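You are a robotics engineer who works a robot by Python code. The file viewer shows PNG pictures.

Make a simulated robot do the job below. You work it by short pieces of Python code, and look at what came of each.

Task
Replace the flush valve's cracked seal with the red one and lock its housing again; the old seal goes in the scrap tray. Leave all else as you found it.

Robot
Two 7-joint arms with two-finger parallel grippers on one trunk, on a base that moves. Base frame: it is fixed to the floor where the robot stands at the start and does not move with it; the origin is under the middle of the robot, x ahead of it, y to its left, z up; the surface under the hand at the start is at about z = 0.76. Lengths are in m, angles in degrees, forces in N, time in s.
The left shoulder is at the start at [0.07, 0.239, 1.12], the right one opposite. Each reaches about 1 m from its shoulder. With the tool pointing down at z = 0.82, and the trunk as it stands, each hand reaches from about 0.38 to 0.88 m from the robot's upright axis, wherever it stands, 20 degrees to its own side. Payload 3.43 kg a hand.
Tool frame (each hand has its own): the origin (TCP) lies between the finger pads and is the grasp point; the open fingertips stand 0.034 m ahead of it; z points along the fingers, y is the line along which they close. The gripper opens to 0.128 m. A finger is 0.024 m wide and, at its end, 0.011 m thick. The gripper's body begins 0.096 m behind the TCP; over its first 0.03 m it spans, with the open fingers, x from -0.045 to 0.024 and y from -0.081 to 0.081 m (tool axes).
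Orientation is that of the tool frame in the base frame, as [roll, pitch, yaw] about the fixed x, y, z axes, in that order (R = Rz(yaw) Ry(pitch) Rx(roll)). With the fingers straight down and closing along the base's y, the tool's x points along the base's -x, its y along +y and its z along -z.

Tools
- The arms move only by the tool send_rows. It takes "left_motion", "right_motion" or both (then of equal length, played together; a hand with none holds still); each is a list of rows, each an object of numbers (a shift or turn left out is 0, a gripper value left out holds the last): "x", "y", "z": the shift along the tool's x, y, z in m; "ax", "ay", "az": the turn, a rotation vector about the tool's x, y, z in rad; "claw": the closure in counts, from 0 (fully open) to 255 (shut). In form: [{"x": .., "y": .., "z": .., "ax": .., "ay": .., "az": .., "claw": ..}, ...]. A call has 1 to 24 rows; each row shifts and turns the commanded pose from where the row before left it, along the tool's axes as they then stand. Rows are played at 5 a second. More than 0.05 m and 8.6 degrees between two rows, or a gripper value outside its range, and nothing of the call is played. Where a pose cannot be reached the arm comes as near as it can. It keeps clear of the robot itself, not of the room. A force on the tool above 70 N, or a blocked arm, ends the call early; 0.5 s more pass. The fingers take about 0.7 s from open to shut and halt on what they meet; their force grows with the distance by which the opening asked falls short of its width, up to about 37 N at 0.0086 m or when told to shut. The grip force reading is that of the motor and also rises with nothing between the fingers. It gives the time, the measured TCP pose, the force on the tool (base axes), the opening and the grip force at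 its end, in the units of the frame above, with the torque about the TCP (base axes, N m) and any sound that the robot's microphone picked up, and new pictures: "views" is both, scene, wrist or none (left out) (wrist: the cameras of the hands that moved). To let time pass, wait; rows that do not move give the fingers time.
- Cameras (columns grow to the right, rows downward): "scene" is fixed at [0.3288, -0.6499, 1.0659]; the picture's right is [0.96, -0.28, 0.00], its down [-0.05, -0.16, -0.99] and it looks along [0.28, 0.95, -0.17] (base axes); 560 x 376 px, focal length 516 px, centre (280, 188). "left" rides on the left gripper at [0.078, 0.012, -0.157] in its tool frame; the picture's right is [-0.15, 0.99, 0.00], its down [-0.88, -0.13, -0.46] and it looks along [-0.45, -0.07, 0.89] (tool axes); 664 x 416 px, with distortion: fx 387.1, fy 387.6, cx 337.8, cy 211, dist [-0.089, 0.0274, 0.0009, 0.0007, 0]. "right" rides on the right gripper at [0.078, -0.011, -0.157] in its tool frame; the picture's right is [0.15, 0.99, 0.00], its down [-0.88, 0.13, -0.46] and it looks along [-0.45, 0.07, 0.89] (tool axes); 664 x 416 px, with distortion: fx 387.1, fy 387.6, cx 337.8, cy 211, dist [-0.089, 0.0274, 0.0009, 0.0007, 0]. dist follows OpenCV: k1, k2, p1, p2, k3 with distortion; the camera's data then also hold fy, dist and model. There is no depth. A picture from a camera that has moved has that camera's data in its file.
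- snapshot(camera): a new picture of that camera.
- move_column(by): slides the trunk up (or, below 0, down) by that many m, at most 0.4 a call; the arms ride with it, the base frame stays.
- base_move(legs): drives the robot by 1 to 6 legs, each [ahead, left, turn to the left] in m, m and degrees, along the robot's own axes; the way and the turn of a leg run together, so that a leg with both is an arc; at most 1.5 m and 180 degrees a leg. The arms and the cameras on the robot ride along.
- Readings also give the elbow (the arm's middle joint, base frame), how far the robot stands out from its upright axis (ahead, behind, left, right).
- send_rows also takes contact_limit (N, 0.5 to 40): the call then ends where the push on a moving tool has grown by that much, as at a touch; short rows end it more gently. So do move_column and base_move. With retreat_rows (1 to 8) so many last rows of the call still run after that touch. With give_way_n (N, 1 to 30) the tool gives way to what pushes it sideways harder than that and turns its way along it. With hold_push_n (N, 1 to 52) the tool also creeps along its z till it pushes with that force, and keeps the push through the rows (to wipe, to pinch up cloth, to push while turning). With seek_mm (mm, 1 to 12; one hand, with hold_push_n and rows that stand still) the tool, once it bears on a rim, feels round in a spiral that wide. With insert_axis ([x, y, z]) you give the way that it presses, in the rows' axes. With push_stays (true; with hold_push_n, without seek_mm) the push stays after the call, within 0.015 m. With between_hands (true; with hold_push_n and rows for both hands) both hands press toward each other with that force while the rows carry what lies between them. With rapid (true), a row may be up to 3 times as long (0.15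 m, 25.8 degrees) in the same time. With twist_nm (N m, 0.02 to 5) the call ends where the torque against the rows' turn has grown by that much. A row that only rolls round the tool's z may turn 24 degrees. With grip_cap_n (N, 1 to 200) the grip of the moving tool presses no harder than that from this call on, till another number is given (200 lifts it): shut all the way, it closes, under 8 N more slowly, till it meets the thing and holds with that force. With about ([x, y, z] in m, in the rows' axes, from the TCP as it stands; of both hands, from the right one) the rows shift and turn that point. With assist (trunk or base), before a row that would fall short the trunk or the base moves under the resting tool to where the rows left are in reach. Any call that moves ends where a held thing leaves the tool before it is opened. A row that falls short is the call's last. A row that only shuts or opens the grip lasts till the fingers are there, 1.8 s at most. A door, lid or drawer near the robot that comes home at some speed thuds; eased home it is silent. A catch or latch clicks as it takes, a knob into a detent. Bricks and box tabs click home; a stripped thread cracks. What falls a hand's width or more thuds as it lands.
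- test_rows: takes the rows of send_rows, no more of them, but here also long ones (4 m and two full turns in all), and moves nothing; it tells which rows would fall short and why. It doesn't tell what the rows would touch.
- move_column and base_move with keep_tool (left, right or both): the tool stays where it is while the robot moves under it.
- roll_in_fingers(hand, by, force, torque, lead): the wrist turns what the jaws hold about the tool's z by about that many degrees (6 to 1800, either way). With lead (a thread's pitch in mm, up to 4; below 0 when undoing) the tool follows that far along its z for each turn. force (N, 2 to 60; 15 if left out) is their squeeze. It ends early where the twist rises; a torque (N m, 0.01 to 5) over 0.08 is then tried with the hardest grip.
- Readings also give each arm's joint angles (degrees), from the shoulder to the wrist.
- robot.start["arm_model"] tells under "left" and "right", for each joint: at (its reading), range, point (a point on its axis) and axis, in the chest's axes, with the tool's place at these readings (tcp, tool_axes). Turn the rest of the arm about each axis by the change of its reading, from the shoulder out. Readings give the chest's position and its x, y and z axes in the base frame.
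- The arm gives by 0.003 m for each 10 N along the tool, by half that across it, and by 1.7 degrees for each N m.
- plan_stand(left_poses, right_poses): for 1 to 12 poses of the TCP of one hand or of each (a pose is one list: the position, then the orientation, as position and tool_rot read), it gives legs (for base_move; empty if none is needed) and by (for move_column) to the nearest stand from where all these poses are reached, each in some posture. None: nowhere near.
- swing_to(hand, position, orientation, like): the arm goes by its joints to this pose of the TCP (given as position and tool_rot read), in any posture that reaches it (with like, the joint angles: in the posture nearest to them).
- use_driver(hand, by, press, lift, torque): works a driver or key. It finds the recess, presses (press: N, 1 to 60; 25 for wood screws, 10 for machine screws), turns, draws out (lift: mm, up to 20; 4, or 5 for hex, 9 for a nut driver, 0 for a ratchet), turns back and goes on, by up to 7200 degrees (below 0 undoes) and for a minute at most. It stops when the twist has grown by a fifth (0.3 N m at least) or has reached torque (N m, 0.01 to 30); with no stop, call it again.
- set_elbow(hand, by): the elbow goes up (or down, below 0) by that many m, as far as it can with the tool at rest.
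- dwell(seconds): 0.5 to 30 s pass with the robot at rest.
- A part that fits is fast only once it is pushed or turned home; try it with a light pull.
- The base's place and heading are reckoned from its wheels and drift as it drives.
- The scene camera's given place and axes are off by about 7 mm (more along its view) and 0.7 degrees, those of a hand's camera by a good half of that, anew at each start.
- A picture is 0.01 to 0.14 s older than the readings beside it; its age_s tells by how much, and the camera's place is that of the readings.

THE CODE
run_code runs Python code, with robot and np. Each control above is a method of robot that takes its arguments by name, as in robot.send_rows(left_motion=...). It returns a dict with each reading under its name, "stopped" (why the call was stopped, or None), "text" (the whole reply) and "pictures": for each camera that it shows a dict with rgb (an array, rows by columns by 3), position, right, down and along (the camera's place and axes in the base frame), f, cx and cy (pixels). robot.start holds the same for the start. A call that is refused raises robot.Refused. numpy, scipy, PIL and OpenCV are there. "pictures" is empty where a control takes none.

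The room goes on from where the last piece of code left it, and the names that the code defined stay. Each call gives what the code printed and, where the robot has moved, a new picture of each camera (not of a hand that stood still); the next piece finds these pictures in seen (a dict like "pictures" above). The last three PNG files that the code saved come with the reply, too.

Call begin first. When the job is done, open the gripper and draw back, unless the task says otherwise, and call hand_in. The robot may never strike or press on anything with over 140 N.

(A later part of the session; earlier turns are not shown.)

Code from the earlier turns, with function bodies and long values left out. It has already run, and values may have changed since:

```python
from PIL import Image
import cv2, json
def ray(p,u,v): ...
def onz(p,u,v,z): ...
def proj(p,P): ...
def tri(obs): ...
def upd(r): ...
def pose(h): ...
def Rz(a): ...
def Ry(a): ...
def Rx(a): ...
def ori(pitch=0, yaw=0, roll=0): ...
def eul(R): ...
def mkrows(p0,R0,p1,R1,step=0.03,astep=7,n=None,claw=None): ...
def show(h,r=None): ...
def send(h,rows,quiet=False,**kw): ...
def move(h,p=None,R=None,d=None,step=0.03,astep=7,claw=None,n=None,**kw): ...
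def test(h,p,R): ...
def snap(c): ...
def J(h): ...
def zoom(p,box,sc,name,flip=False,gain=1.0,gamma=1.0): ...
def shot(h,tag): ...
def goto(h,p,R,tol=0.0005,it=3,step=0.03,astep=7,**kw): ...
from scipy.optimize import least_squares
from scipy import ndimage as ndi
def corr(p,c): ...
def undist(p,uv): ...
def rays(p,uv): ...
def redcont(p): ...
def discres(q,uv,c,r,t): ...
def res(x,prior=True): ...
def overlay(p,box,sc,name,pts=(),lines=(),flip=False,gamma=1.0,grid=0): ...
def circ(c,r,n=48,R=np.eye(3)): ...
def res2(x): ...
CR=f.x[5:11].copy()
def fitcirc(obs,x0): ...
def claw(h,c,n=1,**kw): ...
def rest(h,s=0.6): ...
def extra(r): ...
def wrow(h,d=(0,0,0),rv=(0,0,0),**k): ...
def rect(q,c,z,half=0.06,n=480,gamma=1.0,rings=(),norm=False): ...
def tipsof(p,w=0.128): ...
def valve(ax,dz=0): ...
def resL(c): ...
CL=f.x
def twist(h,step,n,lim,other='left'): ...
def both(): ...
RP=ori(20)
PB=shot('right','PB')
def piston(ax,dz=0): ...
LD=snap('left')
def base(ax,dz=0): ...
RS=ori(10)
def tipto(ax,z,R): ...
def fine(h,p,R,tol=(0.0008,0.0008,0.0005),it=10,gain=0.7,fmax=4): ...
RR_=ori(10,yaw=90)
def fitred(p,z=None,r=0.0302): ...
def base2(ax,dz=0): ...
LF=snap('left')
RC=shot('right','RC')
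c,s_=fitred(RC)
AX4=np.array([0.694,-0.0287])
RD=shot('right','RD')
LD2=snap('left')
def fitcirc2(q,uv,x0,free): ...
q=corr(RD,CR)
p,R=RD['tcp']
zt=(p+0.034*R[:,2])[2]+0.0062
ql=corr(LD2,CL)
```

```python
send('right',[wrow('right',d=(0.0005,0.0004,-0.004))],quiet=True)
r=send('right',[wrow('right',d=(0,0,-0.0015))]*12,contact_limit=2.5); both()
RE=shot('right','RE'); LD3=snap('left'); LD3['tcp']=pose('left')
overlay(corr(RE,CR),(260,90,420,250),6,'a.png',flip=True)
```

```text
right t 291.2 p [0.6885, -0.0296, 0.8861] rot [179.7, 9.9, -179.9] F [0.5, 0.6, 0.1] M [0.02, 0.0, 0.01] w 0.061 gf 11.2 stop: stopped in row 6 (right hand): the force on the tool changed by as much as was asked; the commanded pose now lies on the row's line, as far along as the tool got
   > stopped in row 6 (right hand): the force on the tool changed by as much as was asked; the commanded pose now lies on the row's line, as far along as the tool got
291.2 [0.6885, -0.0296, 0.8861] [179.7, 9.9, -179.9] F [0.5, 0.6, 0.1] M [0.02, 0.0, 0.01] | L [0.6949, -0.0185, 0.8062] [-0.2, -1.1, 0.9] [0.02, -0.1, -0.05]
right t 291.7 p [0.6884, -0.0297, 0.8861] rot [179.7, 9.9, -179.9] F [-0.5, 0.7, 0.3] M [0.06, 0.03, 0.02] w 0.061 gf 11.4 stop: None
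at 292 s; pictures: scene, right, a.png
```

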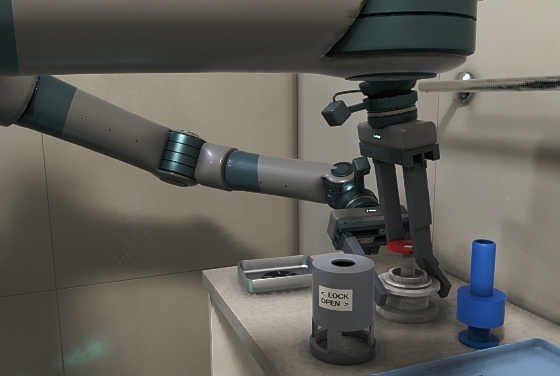

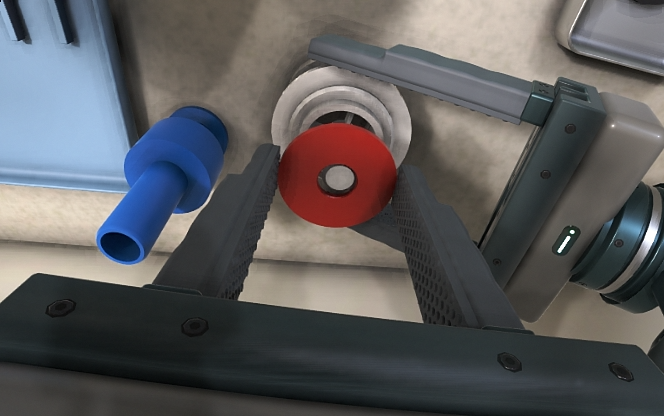

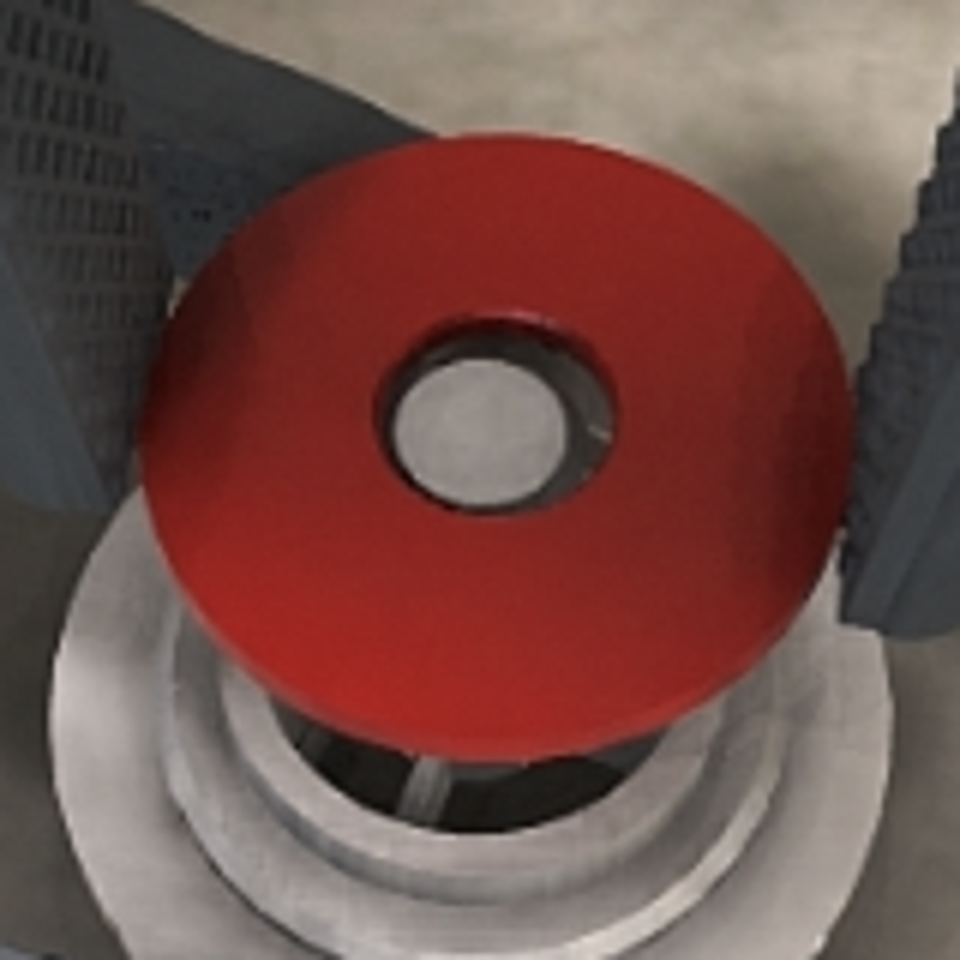

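```python
send('right',[wrow('right',d=(0.0,0.0014,0.0)),dict(x=0),dict(x=0)])
RE=snap('right'); overlay(RE,(300,145,375,215),10,'b.png',flip=True)
r=send('right',[wrow('right',d=(0,0,-0.001))]*8,contact_limit=3); both()
RF=shot('right','RF')
overlay(corr(RF,CR),(260,90,420,250),6,'a.png',flip=True)
```

```text
right t 292.9 p [0.6882, -0.0266, 0.8863] rot [179.9, 10.0, -179.9] F [0.1, -0.8, -1.2] M [0.01, 0.0, -0.02] w 0.061 gf 11.1 stop: None
right t 294.5 p [0.6888, -0.0262, 0.8825] rot [-179.8, 9.9, -179.9] F [-0.4, -0.7, -0.6] M [-0.02, 0.01, 0.0] w 0.0609 gf 11.0 stop: stopped in row 6 (right hand): the force on the tool changed by as much as was asked; the commanded pose now lies on the row's line, as far along as the tool got
   > stopped in row 6 (right hand): the force on the tool changed by as much as was asked; the commanded pose now lies on the row's line, as far along as the tool got
294.5 [0.6888, -0.0262, 0.8825] [-179.8, 9.9, -179.9] F [-0.4, -0.7, -0.6] M [-0.02, 0.01, 0.0] | L [0.695, -0.0183, 0.8062] [0.3, -0.4, 1.7] [0.01, -0.05, -0.03]
right t 295.0 p [0.6885, -0.0267, 0.8824] rot [179.8, 9.8, -180.0] F [-0.3, 0.2, 0.1] M [-0.02, -0.02, 0.0] w 0.0609 gf 11.7 stop: None
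at 295 s; pictures: scene, right, b.png, a.png
```

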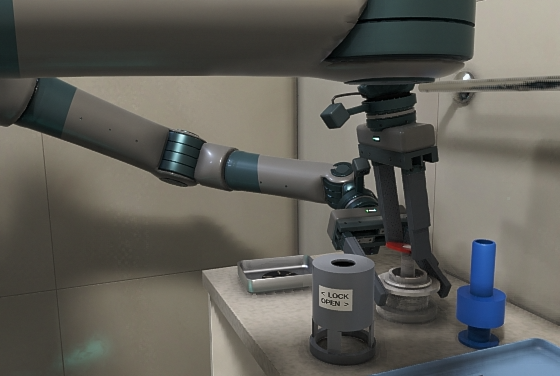

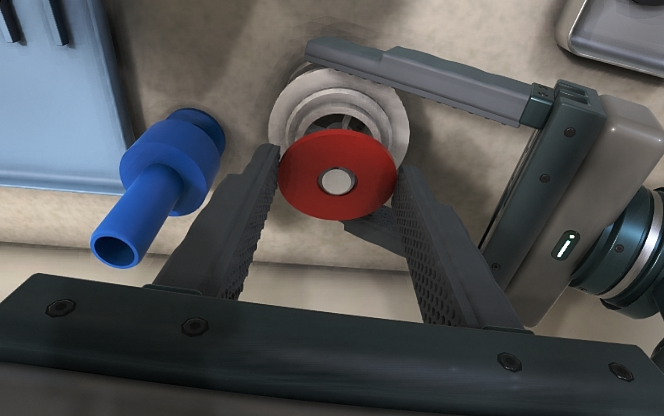

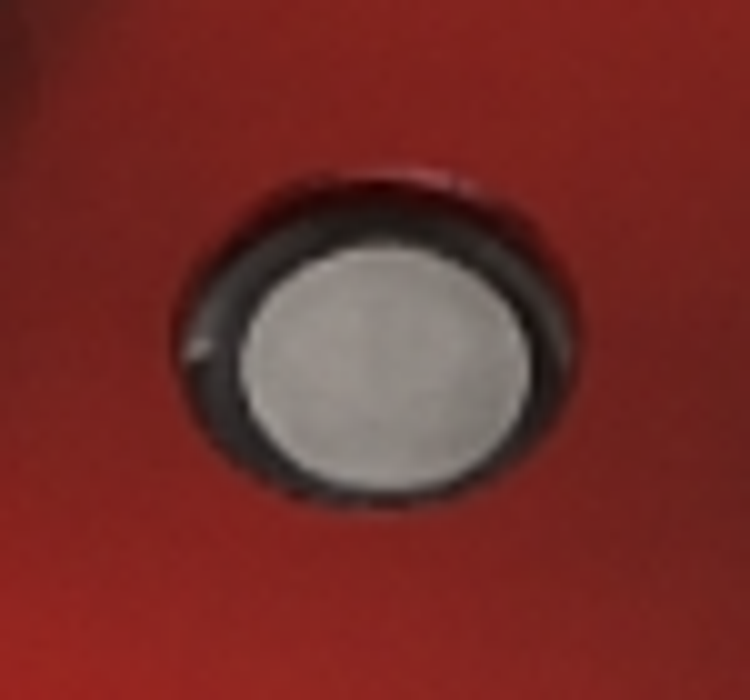

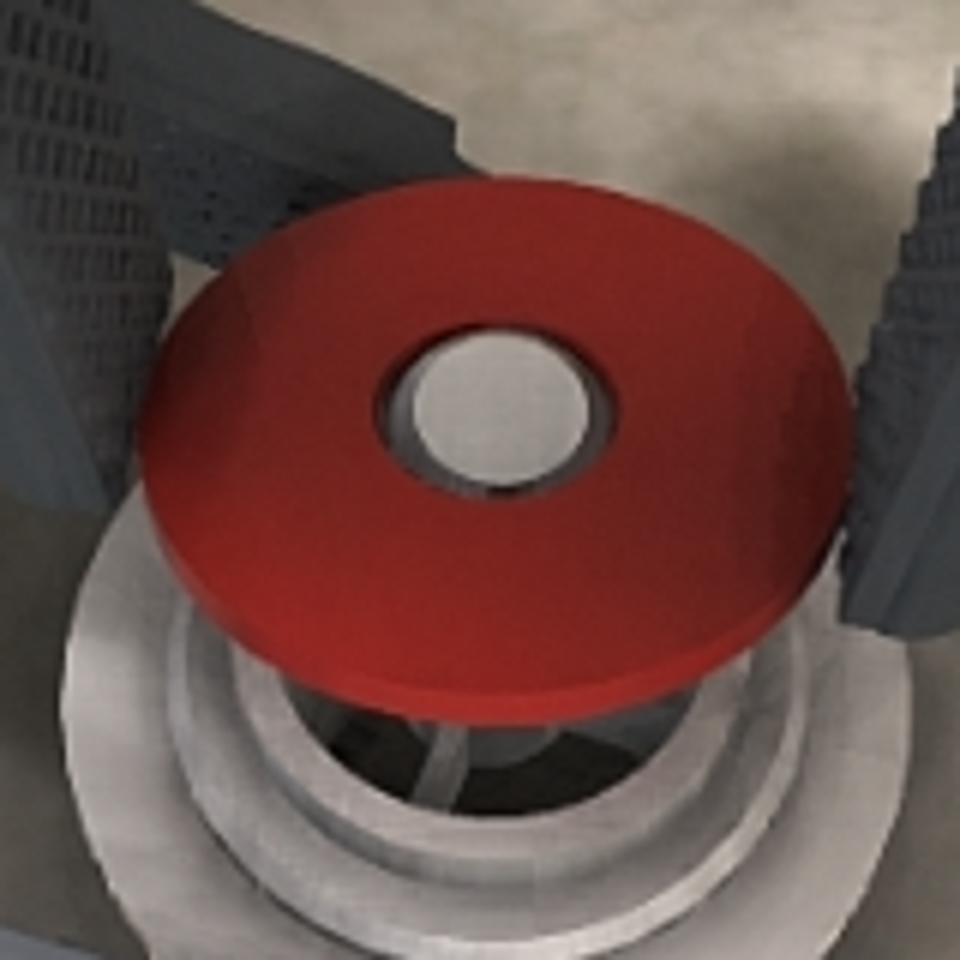

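```python
send('right',[wrow('right',d=(0,0,0.002))]*2+[dict(x=0)])
def disc_fit(q,uv,c0,tilt0=0,r=0.0303,t=0.004,free=(0,1,2,3)):
    d=rays(q,uv); o=q['position']; x0=np.r_[c0,tilt0]; free=list(free)
    def rs(y):
        x=x0.copy(); x[free]=y
        R=Ry(x[3]*1000); ol=R.T@(o-x[:3]); dl=d@R
        ds=[np.linalg.norm((ol+dl*((z-ol[2])/dl[:,2:3]))[:,:2],axis=1)-r for z in np.linspace(-t/2,t/2,5)]
        return np.min(ds,0)*1000
    f=least_squares(rs,x0[free],x_scale=1e-3,loss='soft_l1',f_scale=0.3); x=x0.copy(); x[free]=f.x
    return x[:3],x[3]*1000,float(np.median(np.abs(f.fun)))
RG=shot('right','RG'); LG2=snap('left'); LG2['tcp']=pose('left')
for P in (RD,RF,RG):
    p,R=P['tcp']; tip=p+0.034*R[:,2]
    c,tl,s_=disc_fit(corr(P,CR),redcont(P),tip+[0,0,0.004],0.005); print(c,c-tip,tl,s_)
overlay(corr(RG,CR),(270,100,410,240),7,'a.png',grid=10)
overlay(corr(LG2,CL),(200,20,450,260),4,'b.png',grid=10)
```

```text
right t 296.2 p [0.689, -0.0275, 0.8868] rot [-180.0, 10.0, -179.8] F [0.1, -0.2, -0.4] M [0.0, 0.02, 0.01] w 0.0609 gf 11.1 stop: None
right t 296.7 p [0.6888, -0.0279, 0.8868] rot [-179.9, 10.0, -179.8] F [0.5, 0.7, -0.4] M [0.02, 0.02, 0.04] w 0.0609 gf 11.1 stop: None
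[ 0.6963 -0.0279  0.8648] [0.0016 0.     0.0026] -1.810075051815856 0.25895304529057095
[ 0.697  -0.0283  0.8507] [ 0.0027 -0.0017  0.0018] 9.953541931618341 0.5417854840849783
[ 0.6969 -0.0282  0.8556] [ 0.0022 -0.0002  0.0023] 9.767145553807792 0.5696168594491041
at 297 s; pictures: scene, right, a.png, b.png
```

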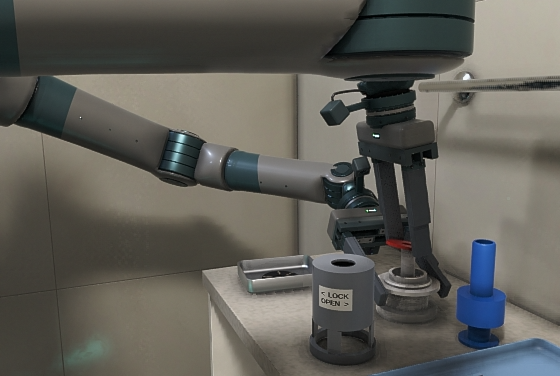

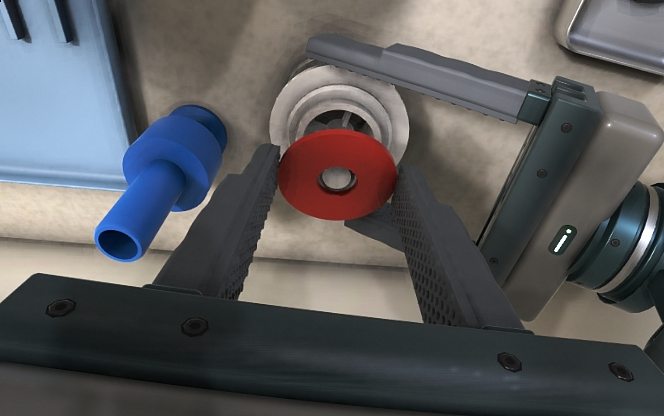

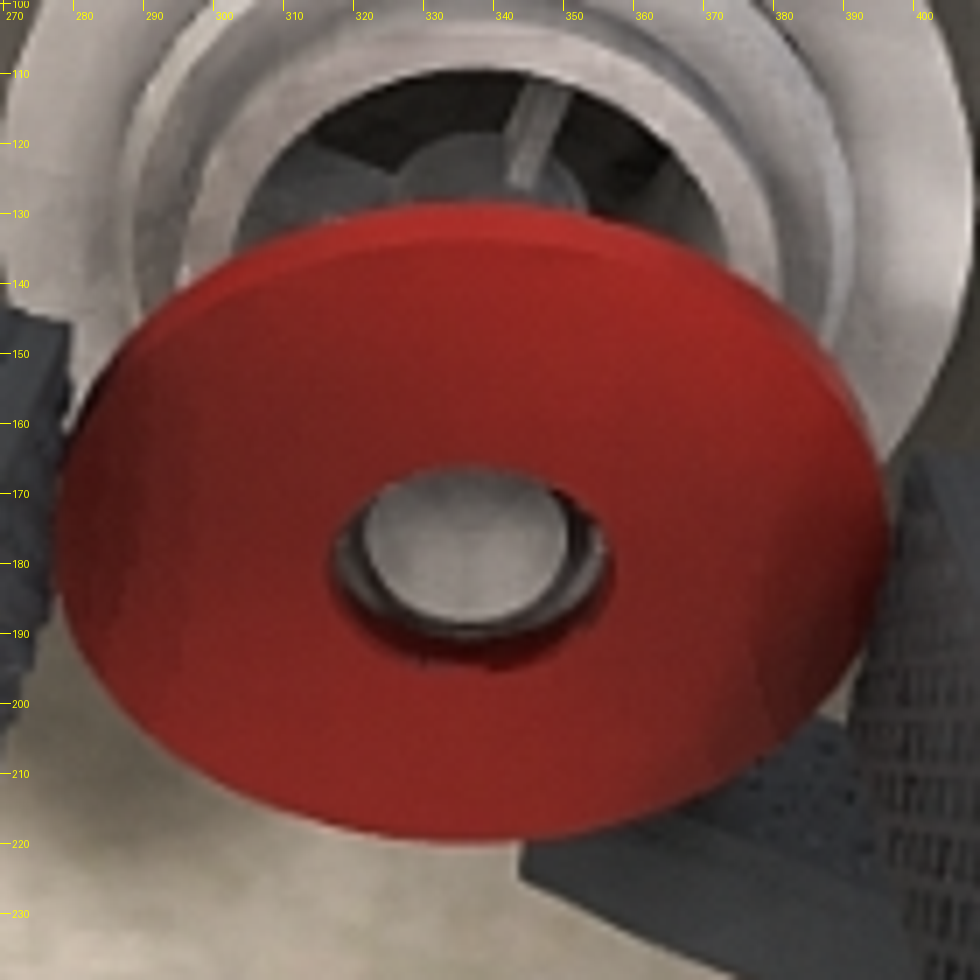

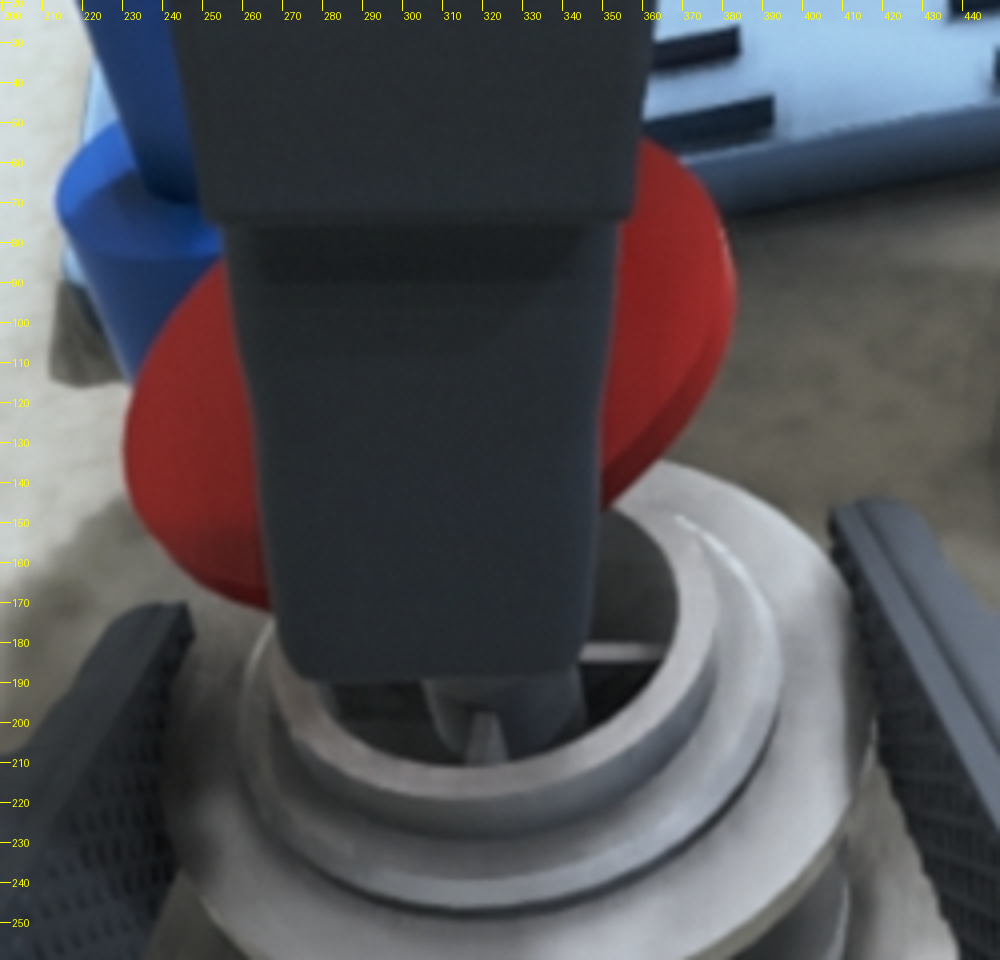

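```python
send('right',[wrow('right',d=(0,0,0.003)),dict(x=0)],quiet=True)
claw('right',255,grip_cap_n=24)
p,R=pose('right'); cs=p+0.034*R[:,2]+np.array([0.001,0,0.0035]); ab=[float(a) for a in R.T@(cs-p)]
rows=[dict(ay=float((R.T@np.array([0,-np.radians(11.5)/4,0]))[1]))]*4+[dict(x=0)]
send('right',rows,about=ab)
send('right',[wrow('right',d=(-0.001,0,0)),dict(x=0),dict(x=0)])
RH_=shot('right','RH'); LH_=snap('left'); LH_['tcp']=pose('left')
P=RH_; p,R=P['tcp']; tip=p+0.034*R[:,2]
c,tl,s_=disc_fit(corr(P,CR),redcont(P),tip+[0,0,0.004],0.0); print(c,c-tip,tl,s_)
overlay(corr(RH_,CR),(270,80,410,240),6,'a.png',grid=10)
overlay(corr(LH_,CL),(200,20,450,260),4,'b.png',grid=10)
```

```text
right t 298.1 p [0.6894, -0.0274, 0.8917] rot [179.8, 10.0, -180.0] F [-0.1, -0.1, 0.0] M [0.03, -0.01, -0.03] w 0.061 gf 21.0 stop: None
right t 299.8 p [0.6837, -0.0273, 0.8882] rot [180.0, 21.3, -179.8] F [0.2, -0.7, -1.1] M [-0.02, 0.0, -0.05] w 0.061 gf 20.9 stop: None
right t 300.4 p [0.6822, -0.0257, 0.8883] rot [180.0, 21.3, -179.8] F [0.2, -0.1, -0.4] M [-0.03, 0.0, 0.01] w 0.061 gf 21.1 stop: None
right t 300.9 p [0.6823, -0.0258, 0.8882] rot [180.0, 21.3, -179.8] F [0.5, -0.1, 0.2] M [-0.04, -0.02, -0.01] w 0.061 gf 21.4 stop: None
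[ 0.697  -0.0273  0.8568] [ 0.0024 -0.0015  0.0003] -2.240403508464896 0.49512451944488256
at 301 s; pictures: scene, right, a.png, b.png
```

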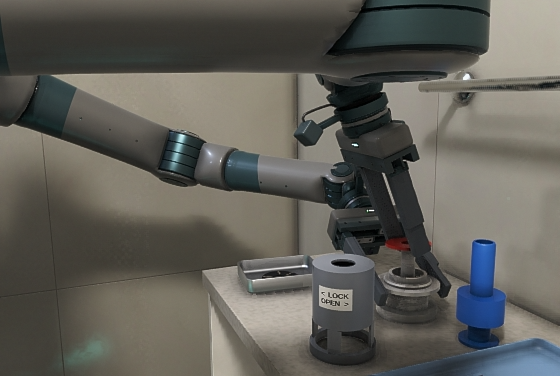

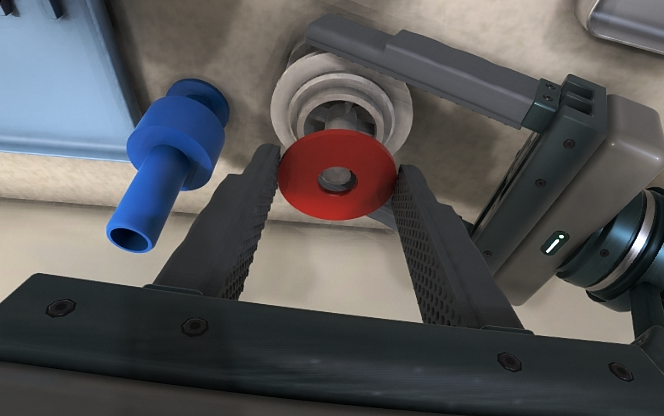

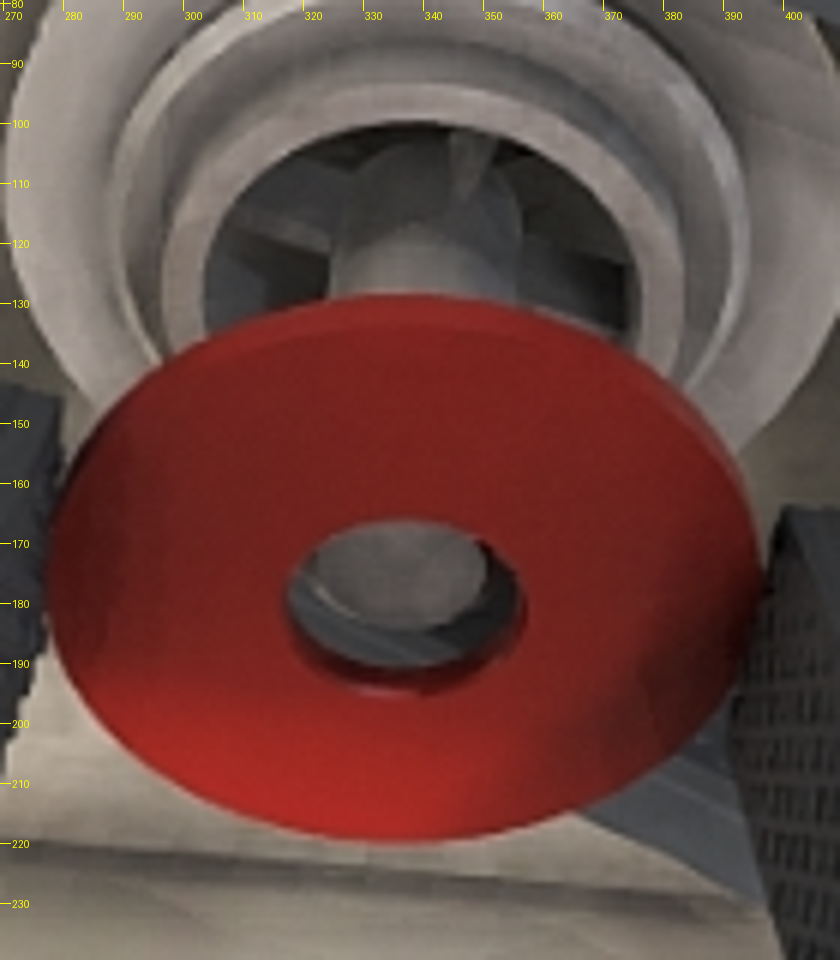

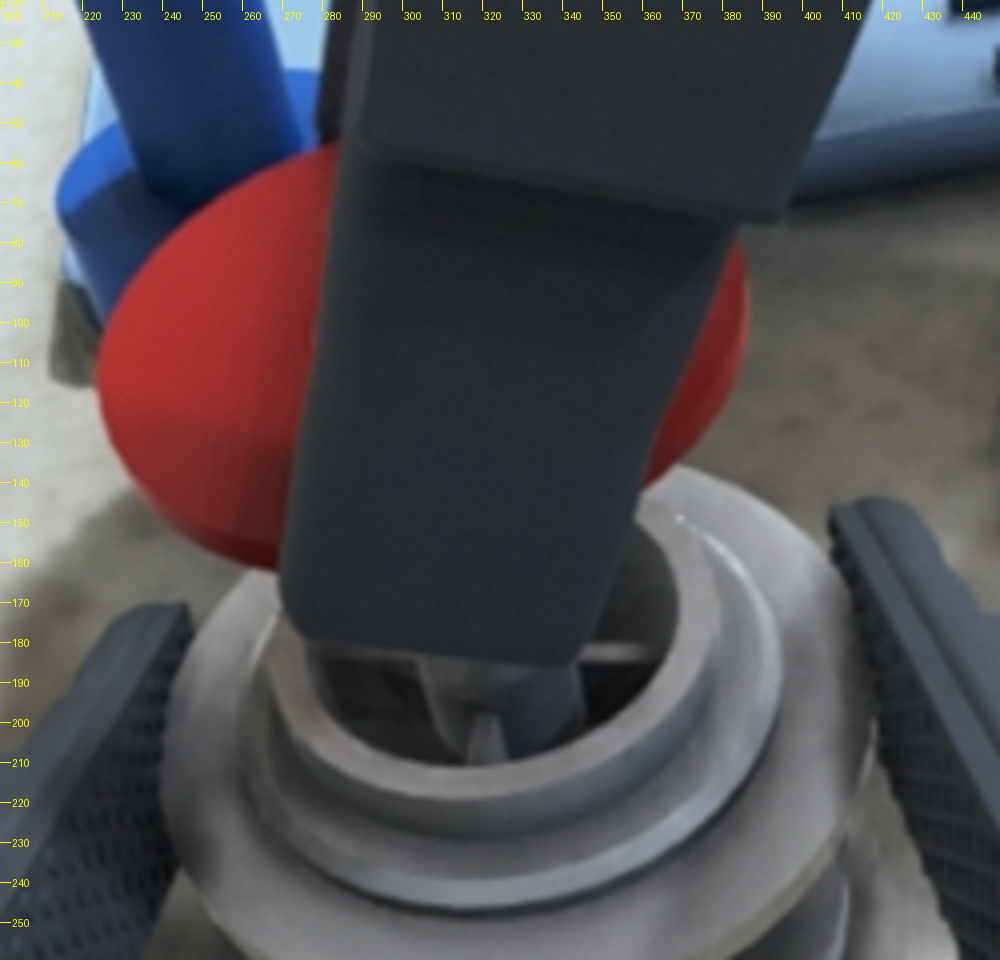

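```python
overlay(LF,(270,80,350,160),10,'a.png',grid=10,gamma=2.0)
qL=corr(LF,CL)   # the left camera is rigid with the base while it holds the flange
seatL,_=fitcirc2(qL,[(275.5,182),(285,202),(317,211.3),(350,201),(369,171),(362,152),(346,143.5)],[*AX4,0.818,0.0215],[0,1,2]); print('seat',seatL,_)
def rededges(p,box):
    a=p['rgb'].astype(float); s=ndi.gaussian_filter(a[...,0]-0.5*(a[...,1]+a[...,2]),0.5)
    cs,_=cv2.findContours((cv2.resize(s,None,fx=4,fy=4,interpolation=cv2.INTER_LINEAR)>25).astype(np.uint8),cv2.RETR_EXTERNAL,cv2.CHAIN_APPROX_NONE)
    pts=np.vstack([(c[:,0]+0.5)/4-0.5 for c in cs if len(c)>100])
    return pts[box(pts)][::6]
uv=rededges(LH_,lambda P:(P[:,0]<265)|((P[:,0]>360)&(P[:,0]>(386-(P[:,1]-75)*0.37))))
for y in (-0.001,0,0.001):
    c,tl,s_=disc_fit(qL,uv,[seatL[0],seatL[1]+y,0.86],0.0,r=0.0305,free=(0,2,3)); print('seal rel seat',(c-seatL[:3])*1000,tl,s_)
c,tl,s_=disc_fit(qL,uv,[seatL[0],seatL[1],0.86],0.0,r=0.0305); print('free',(c-seatL[:3])*1000,tl,s_)
q=dict(qL);q['rgb']=LH_['rgb']
overlay(q,(200,20,450,260),4,'b.png',lines=[circ(c+[0,0,0.002],0.0305),circ(c-[0,0,0.002],0.0305),circ(seatL[:3],0.0215),circ(seatL[:3]+[0,0,0.0365],0.0075)])
overlay(qL,(270,80,350,160),10,'a.png',grid=10,gamma=2.0,lines=[circ(seatL[:3]+[0,0,0.0365],0.0075),circ(seatL[:3]+[0,0,0.0345],0.0095)])
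```

```text
seat [ 0.6975 -0.0265  0.8193  0.0215] 0.19
seal rel seat [ 0.3117 -1.     38.6762] -2.798215284532381 0.4255519348040412
seal rel seat [ 0.1126  0.     39.5171] -1.9969697494229992 0.21002853502609214
seal rel seat [-0.0087  1.     40.3043] -1.2461763945316005 0.24472824580089486
free [-0.0264  1.1505 40.4265] -1.1357399793503893 0.27575763471587683
at 301 s; pictures: b.png, a.png
```

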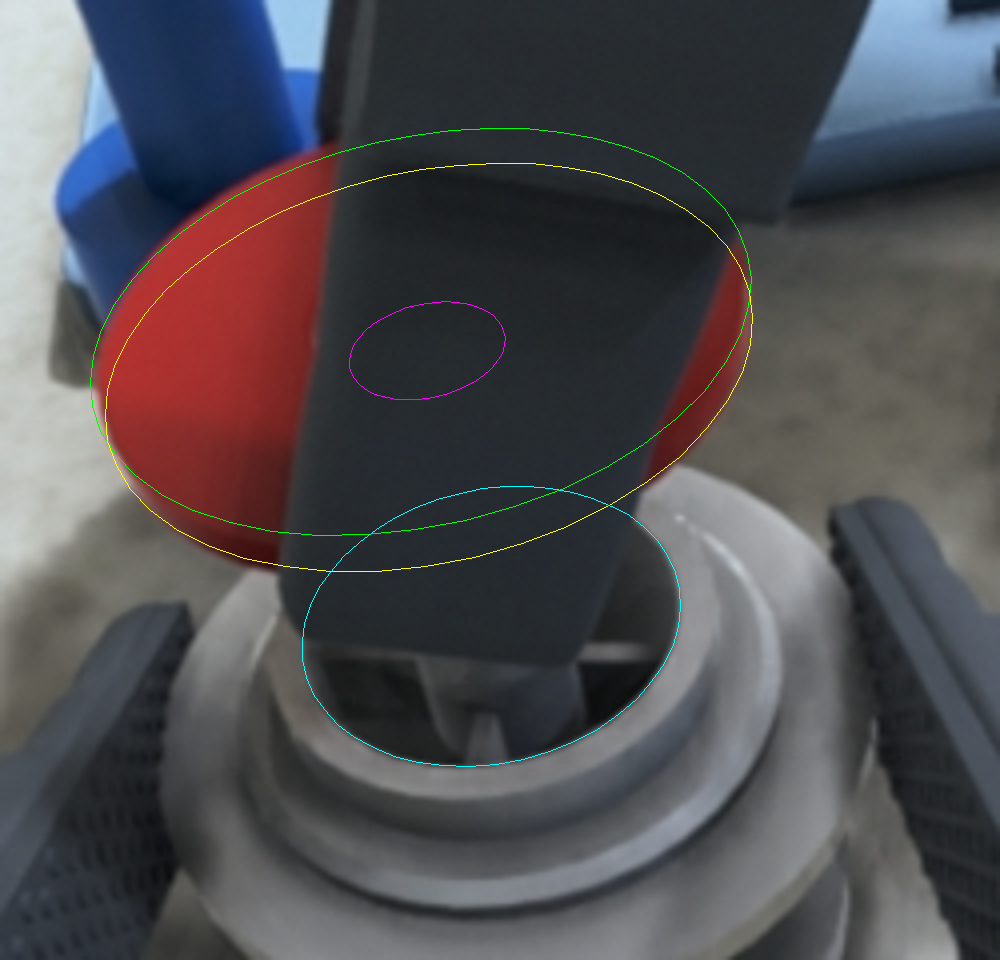

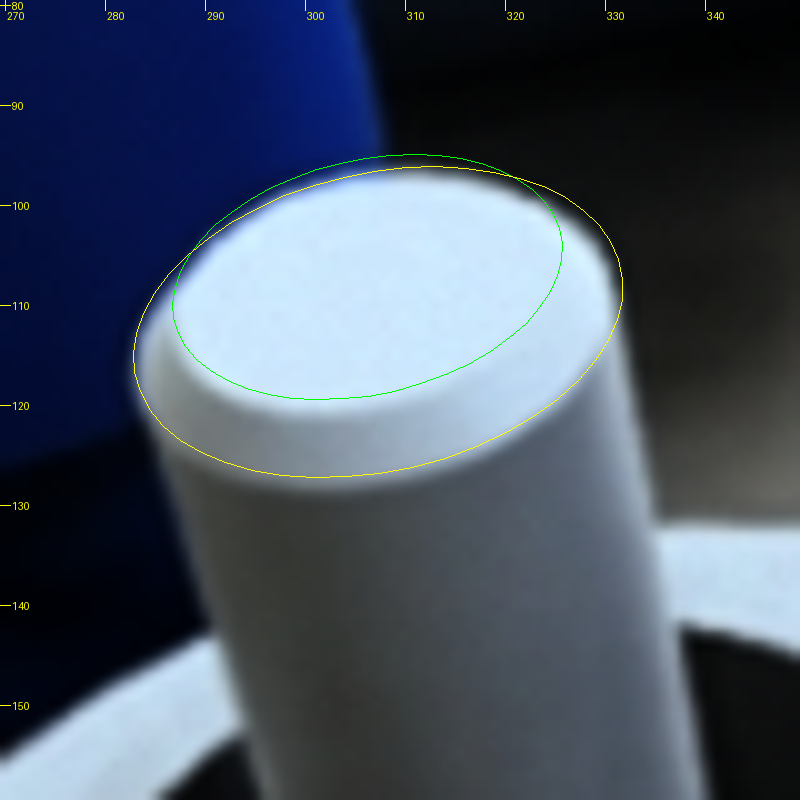

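```python
def sealL():
    P=snap('left')
    a=P['rgb'].astype(float); s=ndi.gaussian_filter(a[...,0]-0.5*(a[...,1]+a[...,2]),0.5)
    cs,_=cv2.findContours((cv2.resize(s,None,fx=4,fy=4,interpolation=cv2.INTER_LINEAR)>25).astype(np.uint8),cv2.RETR_EXTERNAL,cv2.CHAIN_APPROX_NONE)
    cs=sorted(cs,key=cv2.contourArea)[-2:]; pts=np.vstack([(c[:,0]+0.5)/4-0.5 for c in cs]).astype(np.float32)
    hull=cv2.convexHull(pts)
    keep=np.array([abs(cv2.pointPolygonTest(hull,(float(x),float(y)),True))<0.6 for x,y in pts])
    c,tl,s_=disc_fit(qL,pts[keep][::4],[seatL[0],seatL[1],0.85],0.0,r=0.0304,free=(0,2,3))
    return (c-seatL[:3])*1000,tl,P
print(sealL()[:2])
send('right',[wrow('right',d=(0,-0.0008,0)),dict(x=0),dict(x=0)],quiet=True); print(sealL()[:2])
ims=[np.array(overlay(snap('right'),(305,150,370,210),5,None))]
for i in range(7):
    r=send('right',[wrow('right',d=(0,0,-0.0012)),dict(x=0),dict(x=0)],quiet=True)
    e,tl,P=sealL(); print(e.round(1),round(tl,1),r['right_position'],r['right_mean force'])
    ims.append(np.array(overlay(snap('right'),(305,150,370,210),5,None)))
    if abs(tl+1.5)>4 or r['right_mean force'][2]>3: break
while len(ims)<8: ims.append(ims[0]*0)
Image.fromarray(np.vstack([np.hstack(ims[:4]),np.hstack(ims[4:])])).save('a.png')
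```

```text
(array([ 0.0284,  0.    , 39.8049]), np.float64(-2.4006685768981417))
(array([ 0.4825,  0.    , 41.269 ]), np.float64(-1.8384021020011962))
[ 0.7  0.  39.8] -2.3 [0.6819, -0.0265, 0.887] [0.11, 0.3, 0.0]
[ 0.4  0.  38.4] -2.3 [0.6825, -0.0275, 0.8862] [0.07, -0.17, -0.56]
[ 0.2  0.  37.6] -1.8 [0.6817, -0.0276, 0.8859] [-0.04, 0.04, -0.16]
[ 0.   0.  35.5] -1.7 [0.6825, -0.0285, 0.8833] [-0.18, -0.59, -0.12]
[-0.2  0.  34.6] -1.5 [0.6823, -0.0276, 0.8826] [-0.05, 0.18, -0.02]
[ 0.5  0.  33.6] -1.4 [0.6826, -0.0274, 0.882] [-0.15, -0.06, -0.13]
[ 0.1  0.  32.8] -1.2 [0.6829, -0.0278, 0.8801] [-0.3, 0.56, -0.44]
at 307 s; pictures: scene, right, a.png
```

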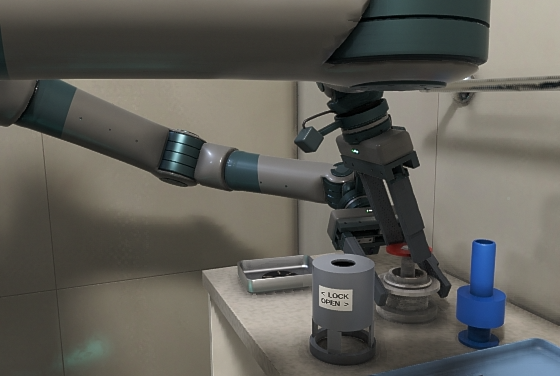

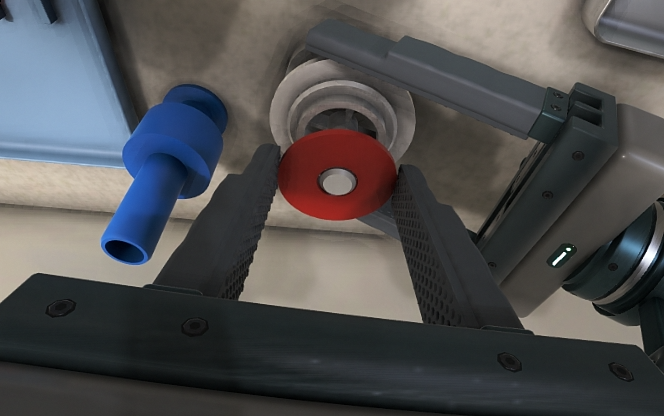

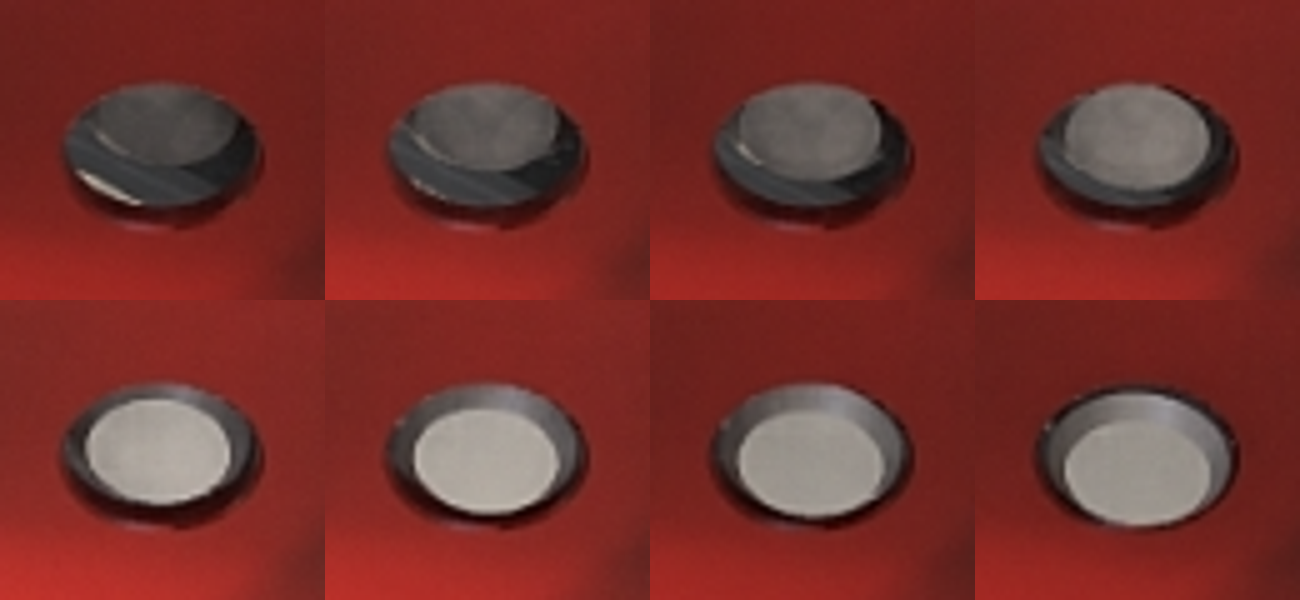

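```python
for i in range(22):
    st=0.002 if e[2]>7 else 0.001
    dx=-np.clip(e[0],-0.5,0.5)*0.0005
    r=send('right',[wrow('right',d=(dx,0,-st)),dict(x=0),dict(x=0)],quiet=True)
    e,tl,P=sealL(); print(e.round(1),round(tl,1),r['right_position'],r['right_mean force'])
    if abs(tl+1.5)>6 or r['right_mean force'][2]>2.5: break
overlay(P,(200,60,450,290),4,'b.png',gamma=0.8)
```

```text
[-0.2  0.  31.3] -0.7 [0.6838, -0.0292, 0.8778] [0.31, 0.34, -0.38]
[-0.3  0.  29.5] -0.3 [0.6815, -0.0286, 0.8753] [-0.07, 0.92, 0.14]
[ 0.6  0.  27.1] -0.3 [0.6829, -0.0285, 0.8742] [-0.21, 0.17, 0.4]
[ 0.1  0.  25.2] -0.1 [0.6829, -0.0295, 0.8722] [-0.03, -0.1, 0.57]
[ 0.3  0.  23.7] -0.5 [0.6824, -0.0263, 0.8704] [0.32, -0.08, -0.07]
[-0.1  0.  22. ] 0.2 [0.6827, -0.0286, 0.868] [-0.25, -0.34, -0.08]
[-0.2  0.  19.9] 0.2 [0.6818, -0.0281, 0.8661] [-0.08, 0.3, -0.1]
[ 0.1  0.  17.1] -0.5 [0.6835, -0.0275, 0.864] [0.2, -0.16, -0.26]
[-0.4  0.  16.2] 0.2 [0.6819, -0.0272, 0.862] [-0.65, 0.25, -0.08]
[ 0.2  0.  14.2] 1.0 [0.6818, -0.0288, 0.8608] [0.09, 0.13, -0.45]
[ 0.5  0.  11.3] 0.2 [0.6823, -0.027, 0.8584] [0.42, -0.35, -0.17]
[-0.5  0.  10.4] 1.3 [0.6813, -0.0283, 0.8556] [-0.01, 0.3, -0.58]
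[-0.7  0.   9.7] 4.2 [0.6821, -0.0277, 0.8534] [0.53, 0.03, -0.36]
[-0.5  0.   6.8] -1.4 [0.6829, -0.029, 0.8521] [0.35, 0.98, 0.37]
[-0.3  0.   7.4] 3.6 [0.6819, -0.0277, 0.8519] [0.21, -0.38, -0.42]
[-0.1  0.   4.2] -1.8 [0.6831, -0.0279, 0.8494] [-0.59, -0.04, 2.02]
[-0.2  0.   4.1] -2.0 [0.6832, -0.0278, 0.8494] [-1.13, -1.51, 3.66]
at 319 s; pictures: scene, right, b.png
```

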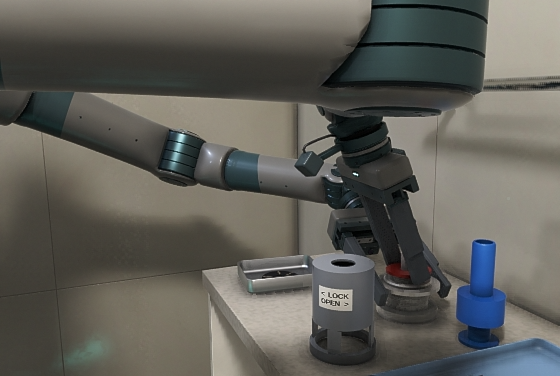

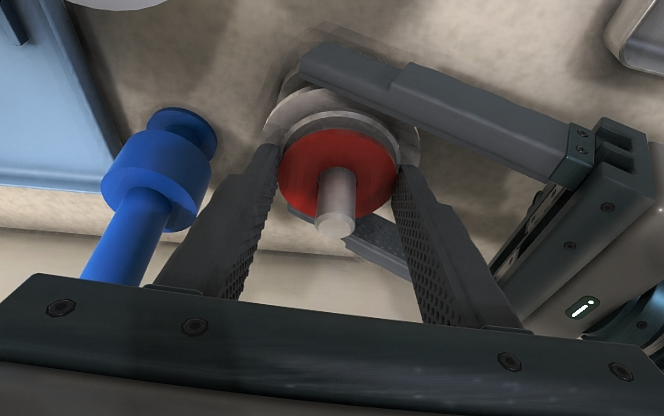

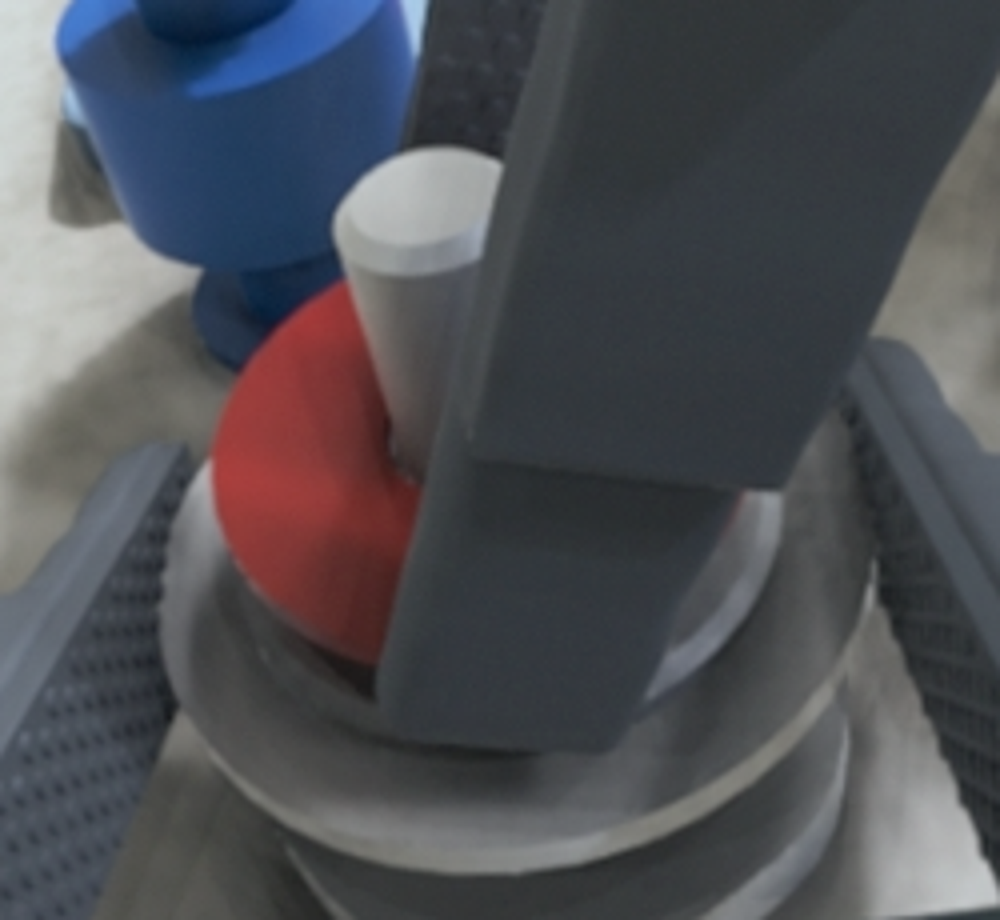

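```python
send('right',[wrow('right',d=(0,0,0.0008))],quiet=True)
claw('right',122,grip_cap_n=200); claw('right',100,quiet=True)
move('right',d=(0,0,0.05),step=0.01,contact_limit=4)
move('right',[0.665,-0.03,0.94],ori(20),quiet=True)
e,tl,P=sealL(); print(e,tl)
a=overlay(P,(220,80,440,290),3.5,None,gamma=0.8); b=overlay(LD,(220,80,440,290),3.5,None,gamma=0.8)
Image.fromarray(np.hstack([a,b])).save('a.png')
zoom(snap('scene'),(365,230,455,330),8,'b.png',gamma=0.8)
```

```text
right t 319.8 p [0.6824, -0.0271, 0.8493] rot [179.8, 21.4, -180.0] F [-0.2, -0.6, -0.2] M [0.02, 0.0, 0.04] w 0.0669 gf 0.0 stop: None
right t 322.9 p [0.6822, -0.0287, 0.8989] rot [179.8, 21.2, 180.0] F [1.5, -0.3, -0.9] M [0.03, 0.0, -0.01] w 0.0777 gf 0.0 stop: None
[0.4266 0.     2.5612] 1.3177740947830792
at 324 s; pictures: scene, right, a.png, b.png
```

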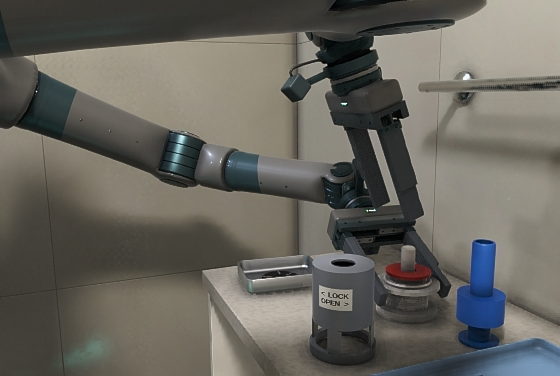

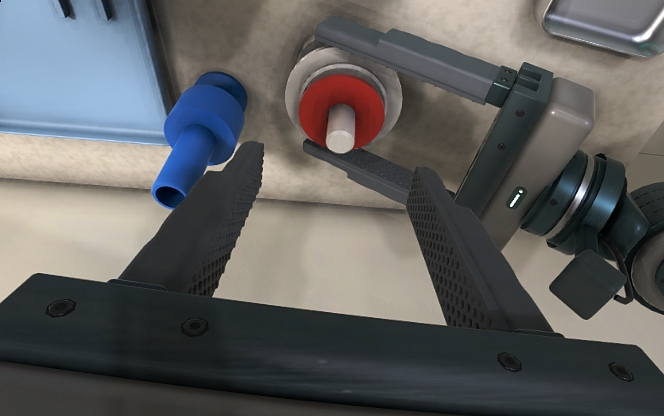

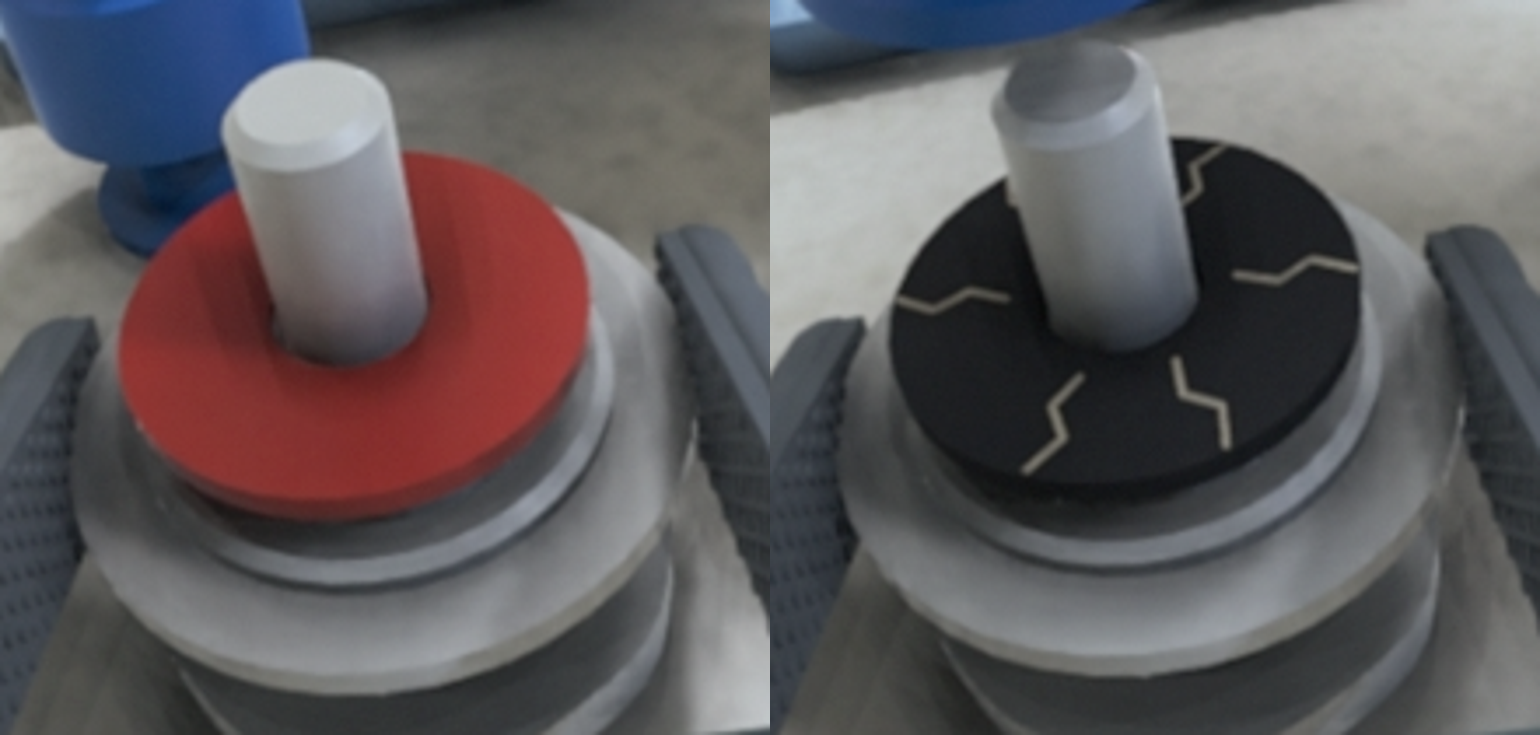

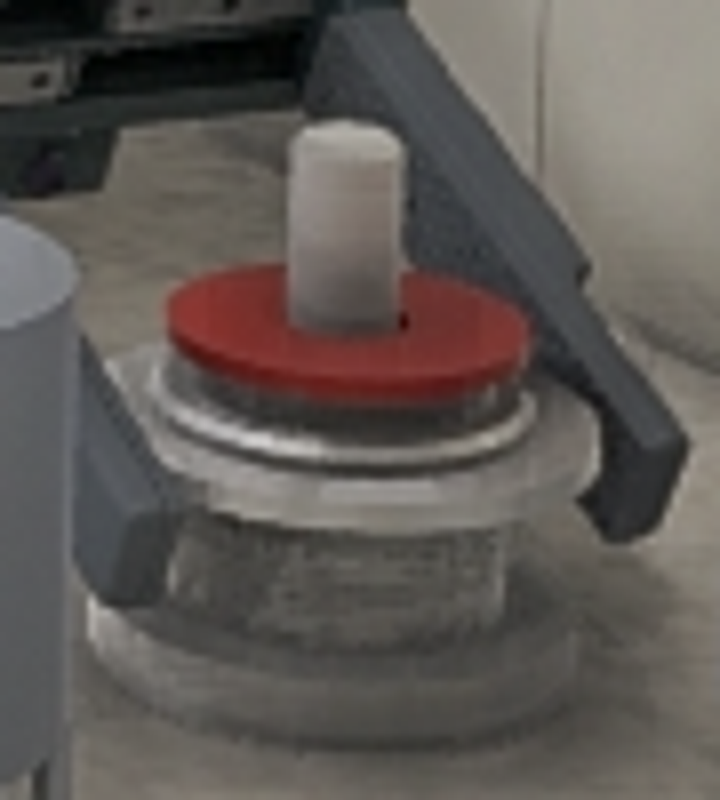

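```python
LRED=P
move('right',[0.69,-0.134,0.95],RP,claw=120,quiet=True)
move('right',[0.728,-0.134,0.905],RP,quiet=True,step=0.015)
move('right',[0.7352,-0.1344,0.863],RP,step=0.008,contact_limit=2.5); PE=shot('right','PE')
a=overlay(PE,(250,20,430,290),4,None,grid=10,gamma=0.8); b=overlay(PB,(250,20,430,290),4,None,grid=10,gamma=0.8)
Image.fromarray(np.hstack([a,b])).save('a.png')
```

```text
right t 329.2 p [0.7353, -0.1339, 0.8633] rot [-180.0, 20.0, -180.0] F [-0.2, -0.2, 0.2] M [-0.01, -0.01, 0.0] w 0.0679 gf 0.1 stop: None
right t 329.8 p [0.7352, -0.1338, 0.8634] rot [-179.9, 20.1, 180.0] F [-0.1, 0.3, -0.6] M [0.0, 0.0, -0.03] w 0.0679 gf 0.2 stop: None
at 330 s; pictures: scene, right, a.png
```

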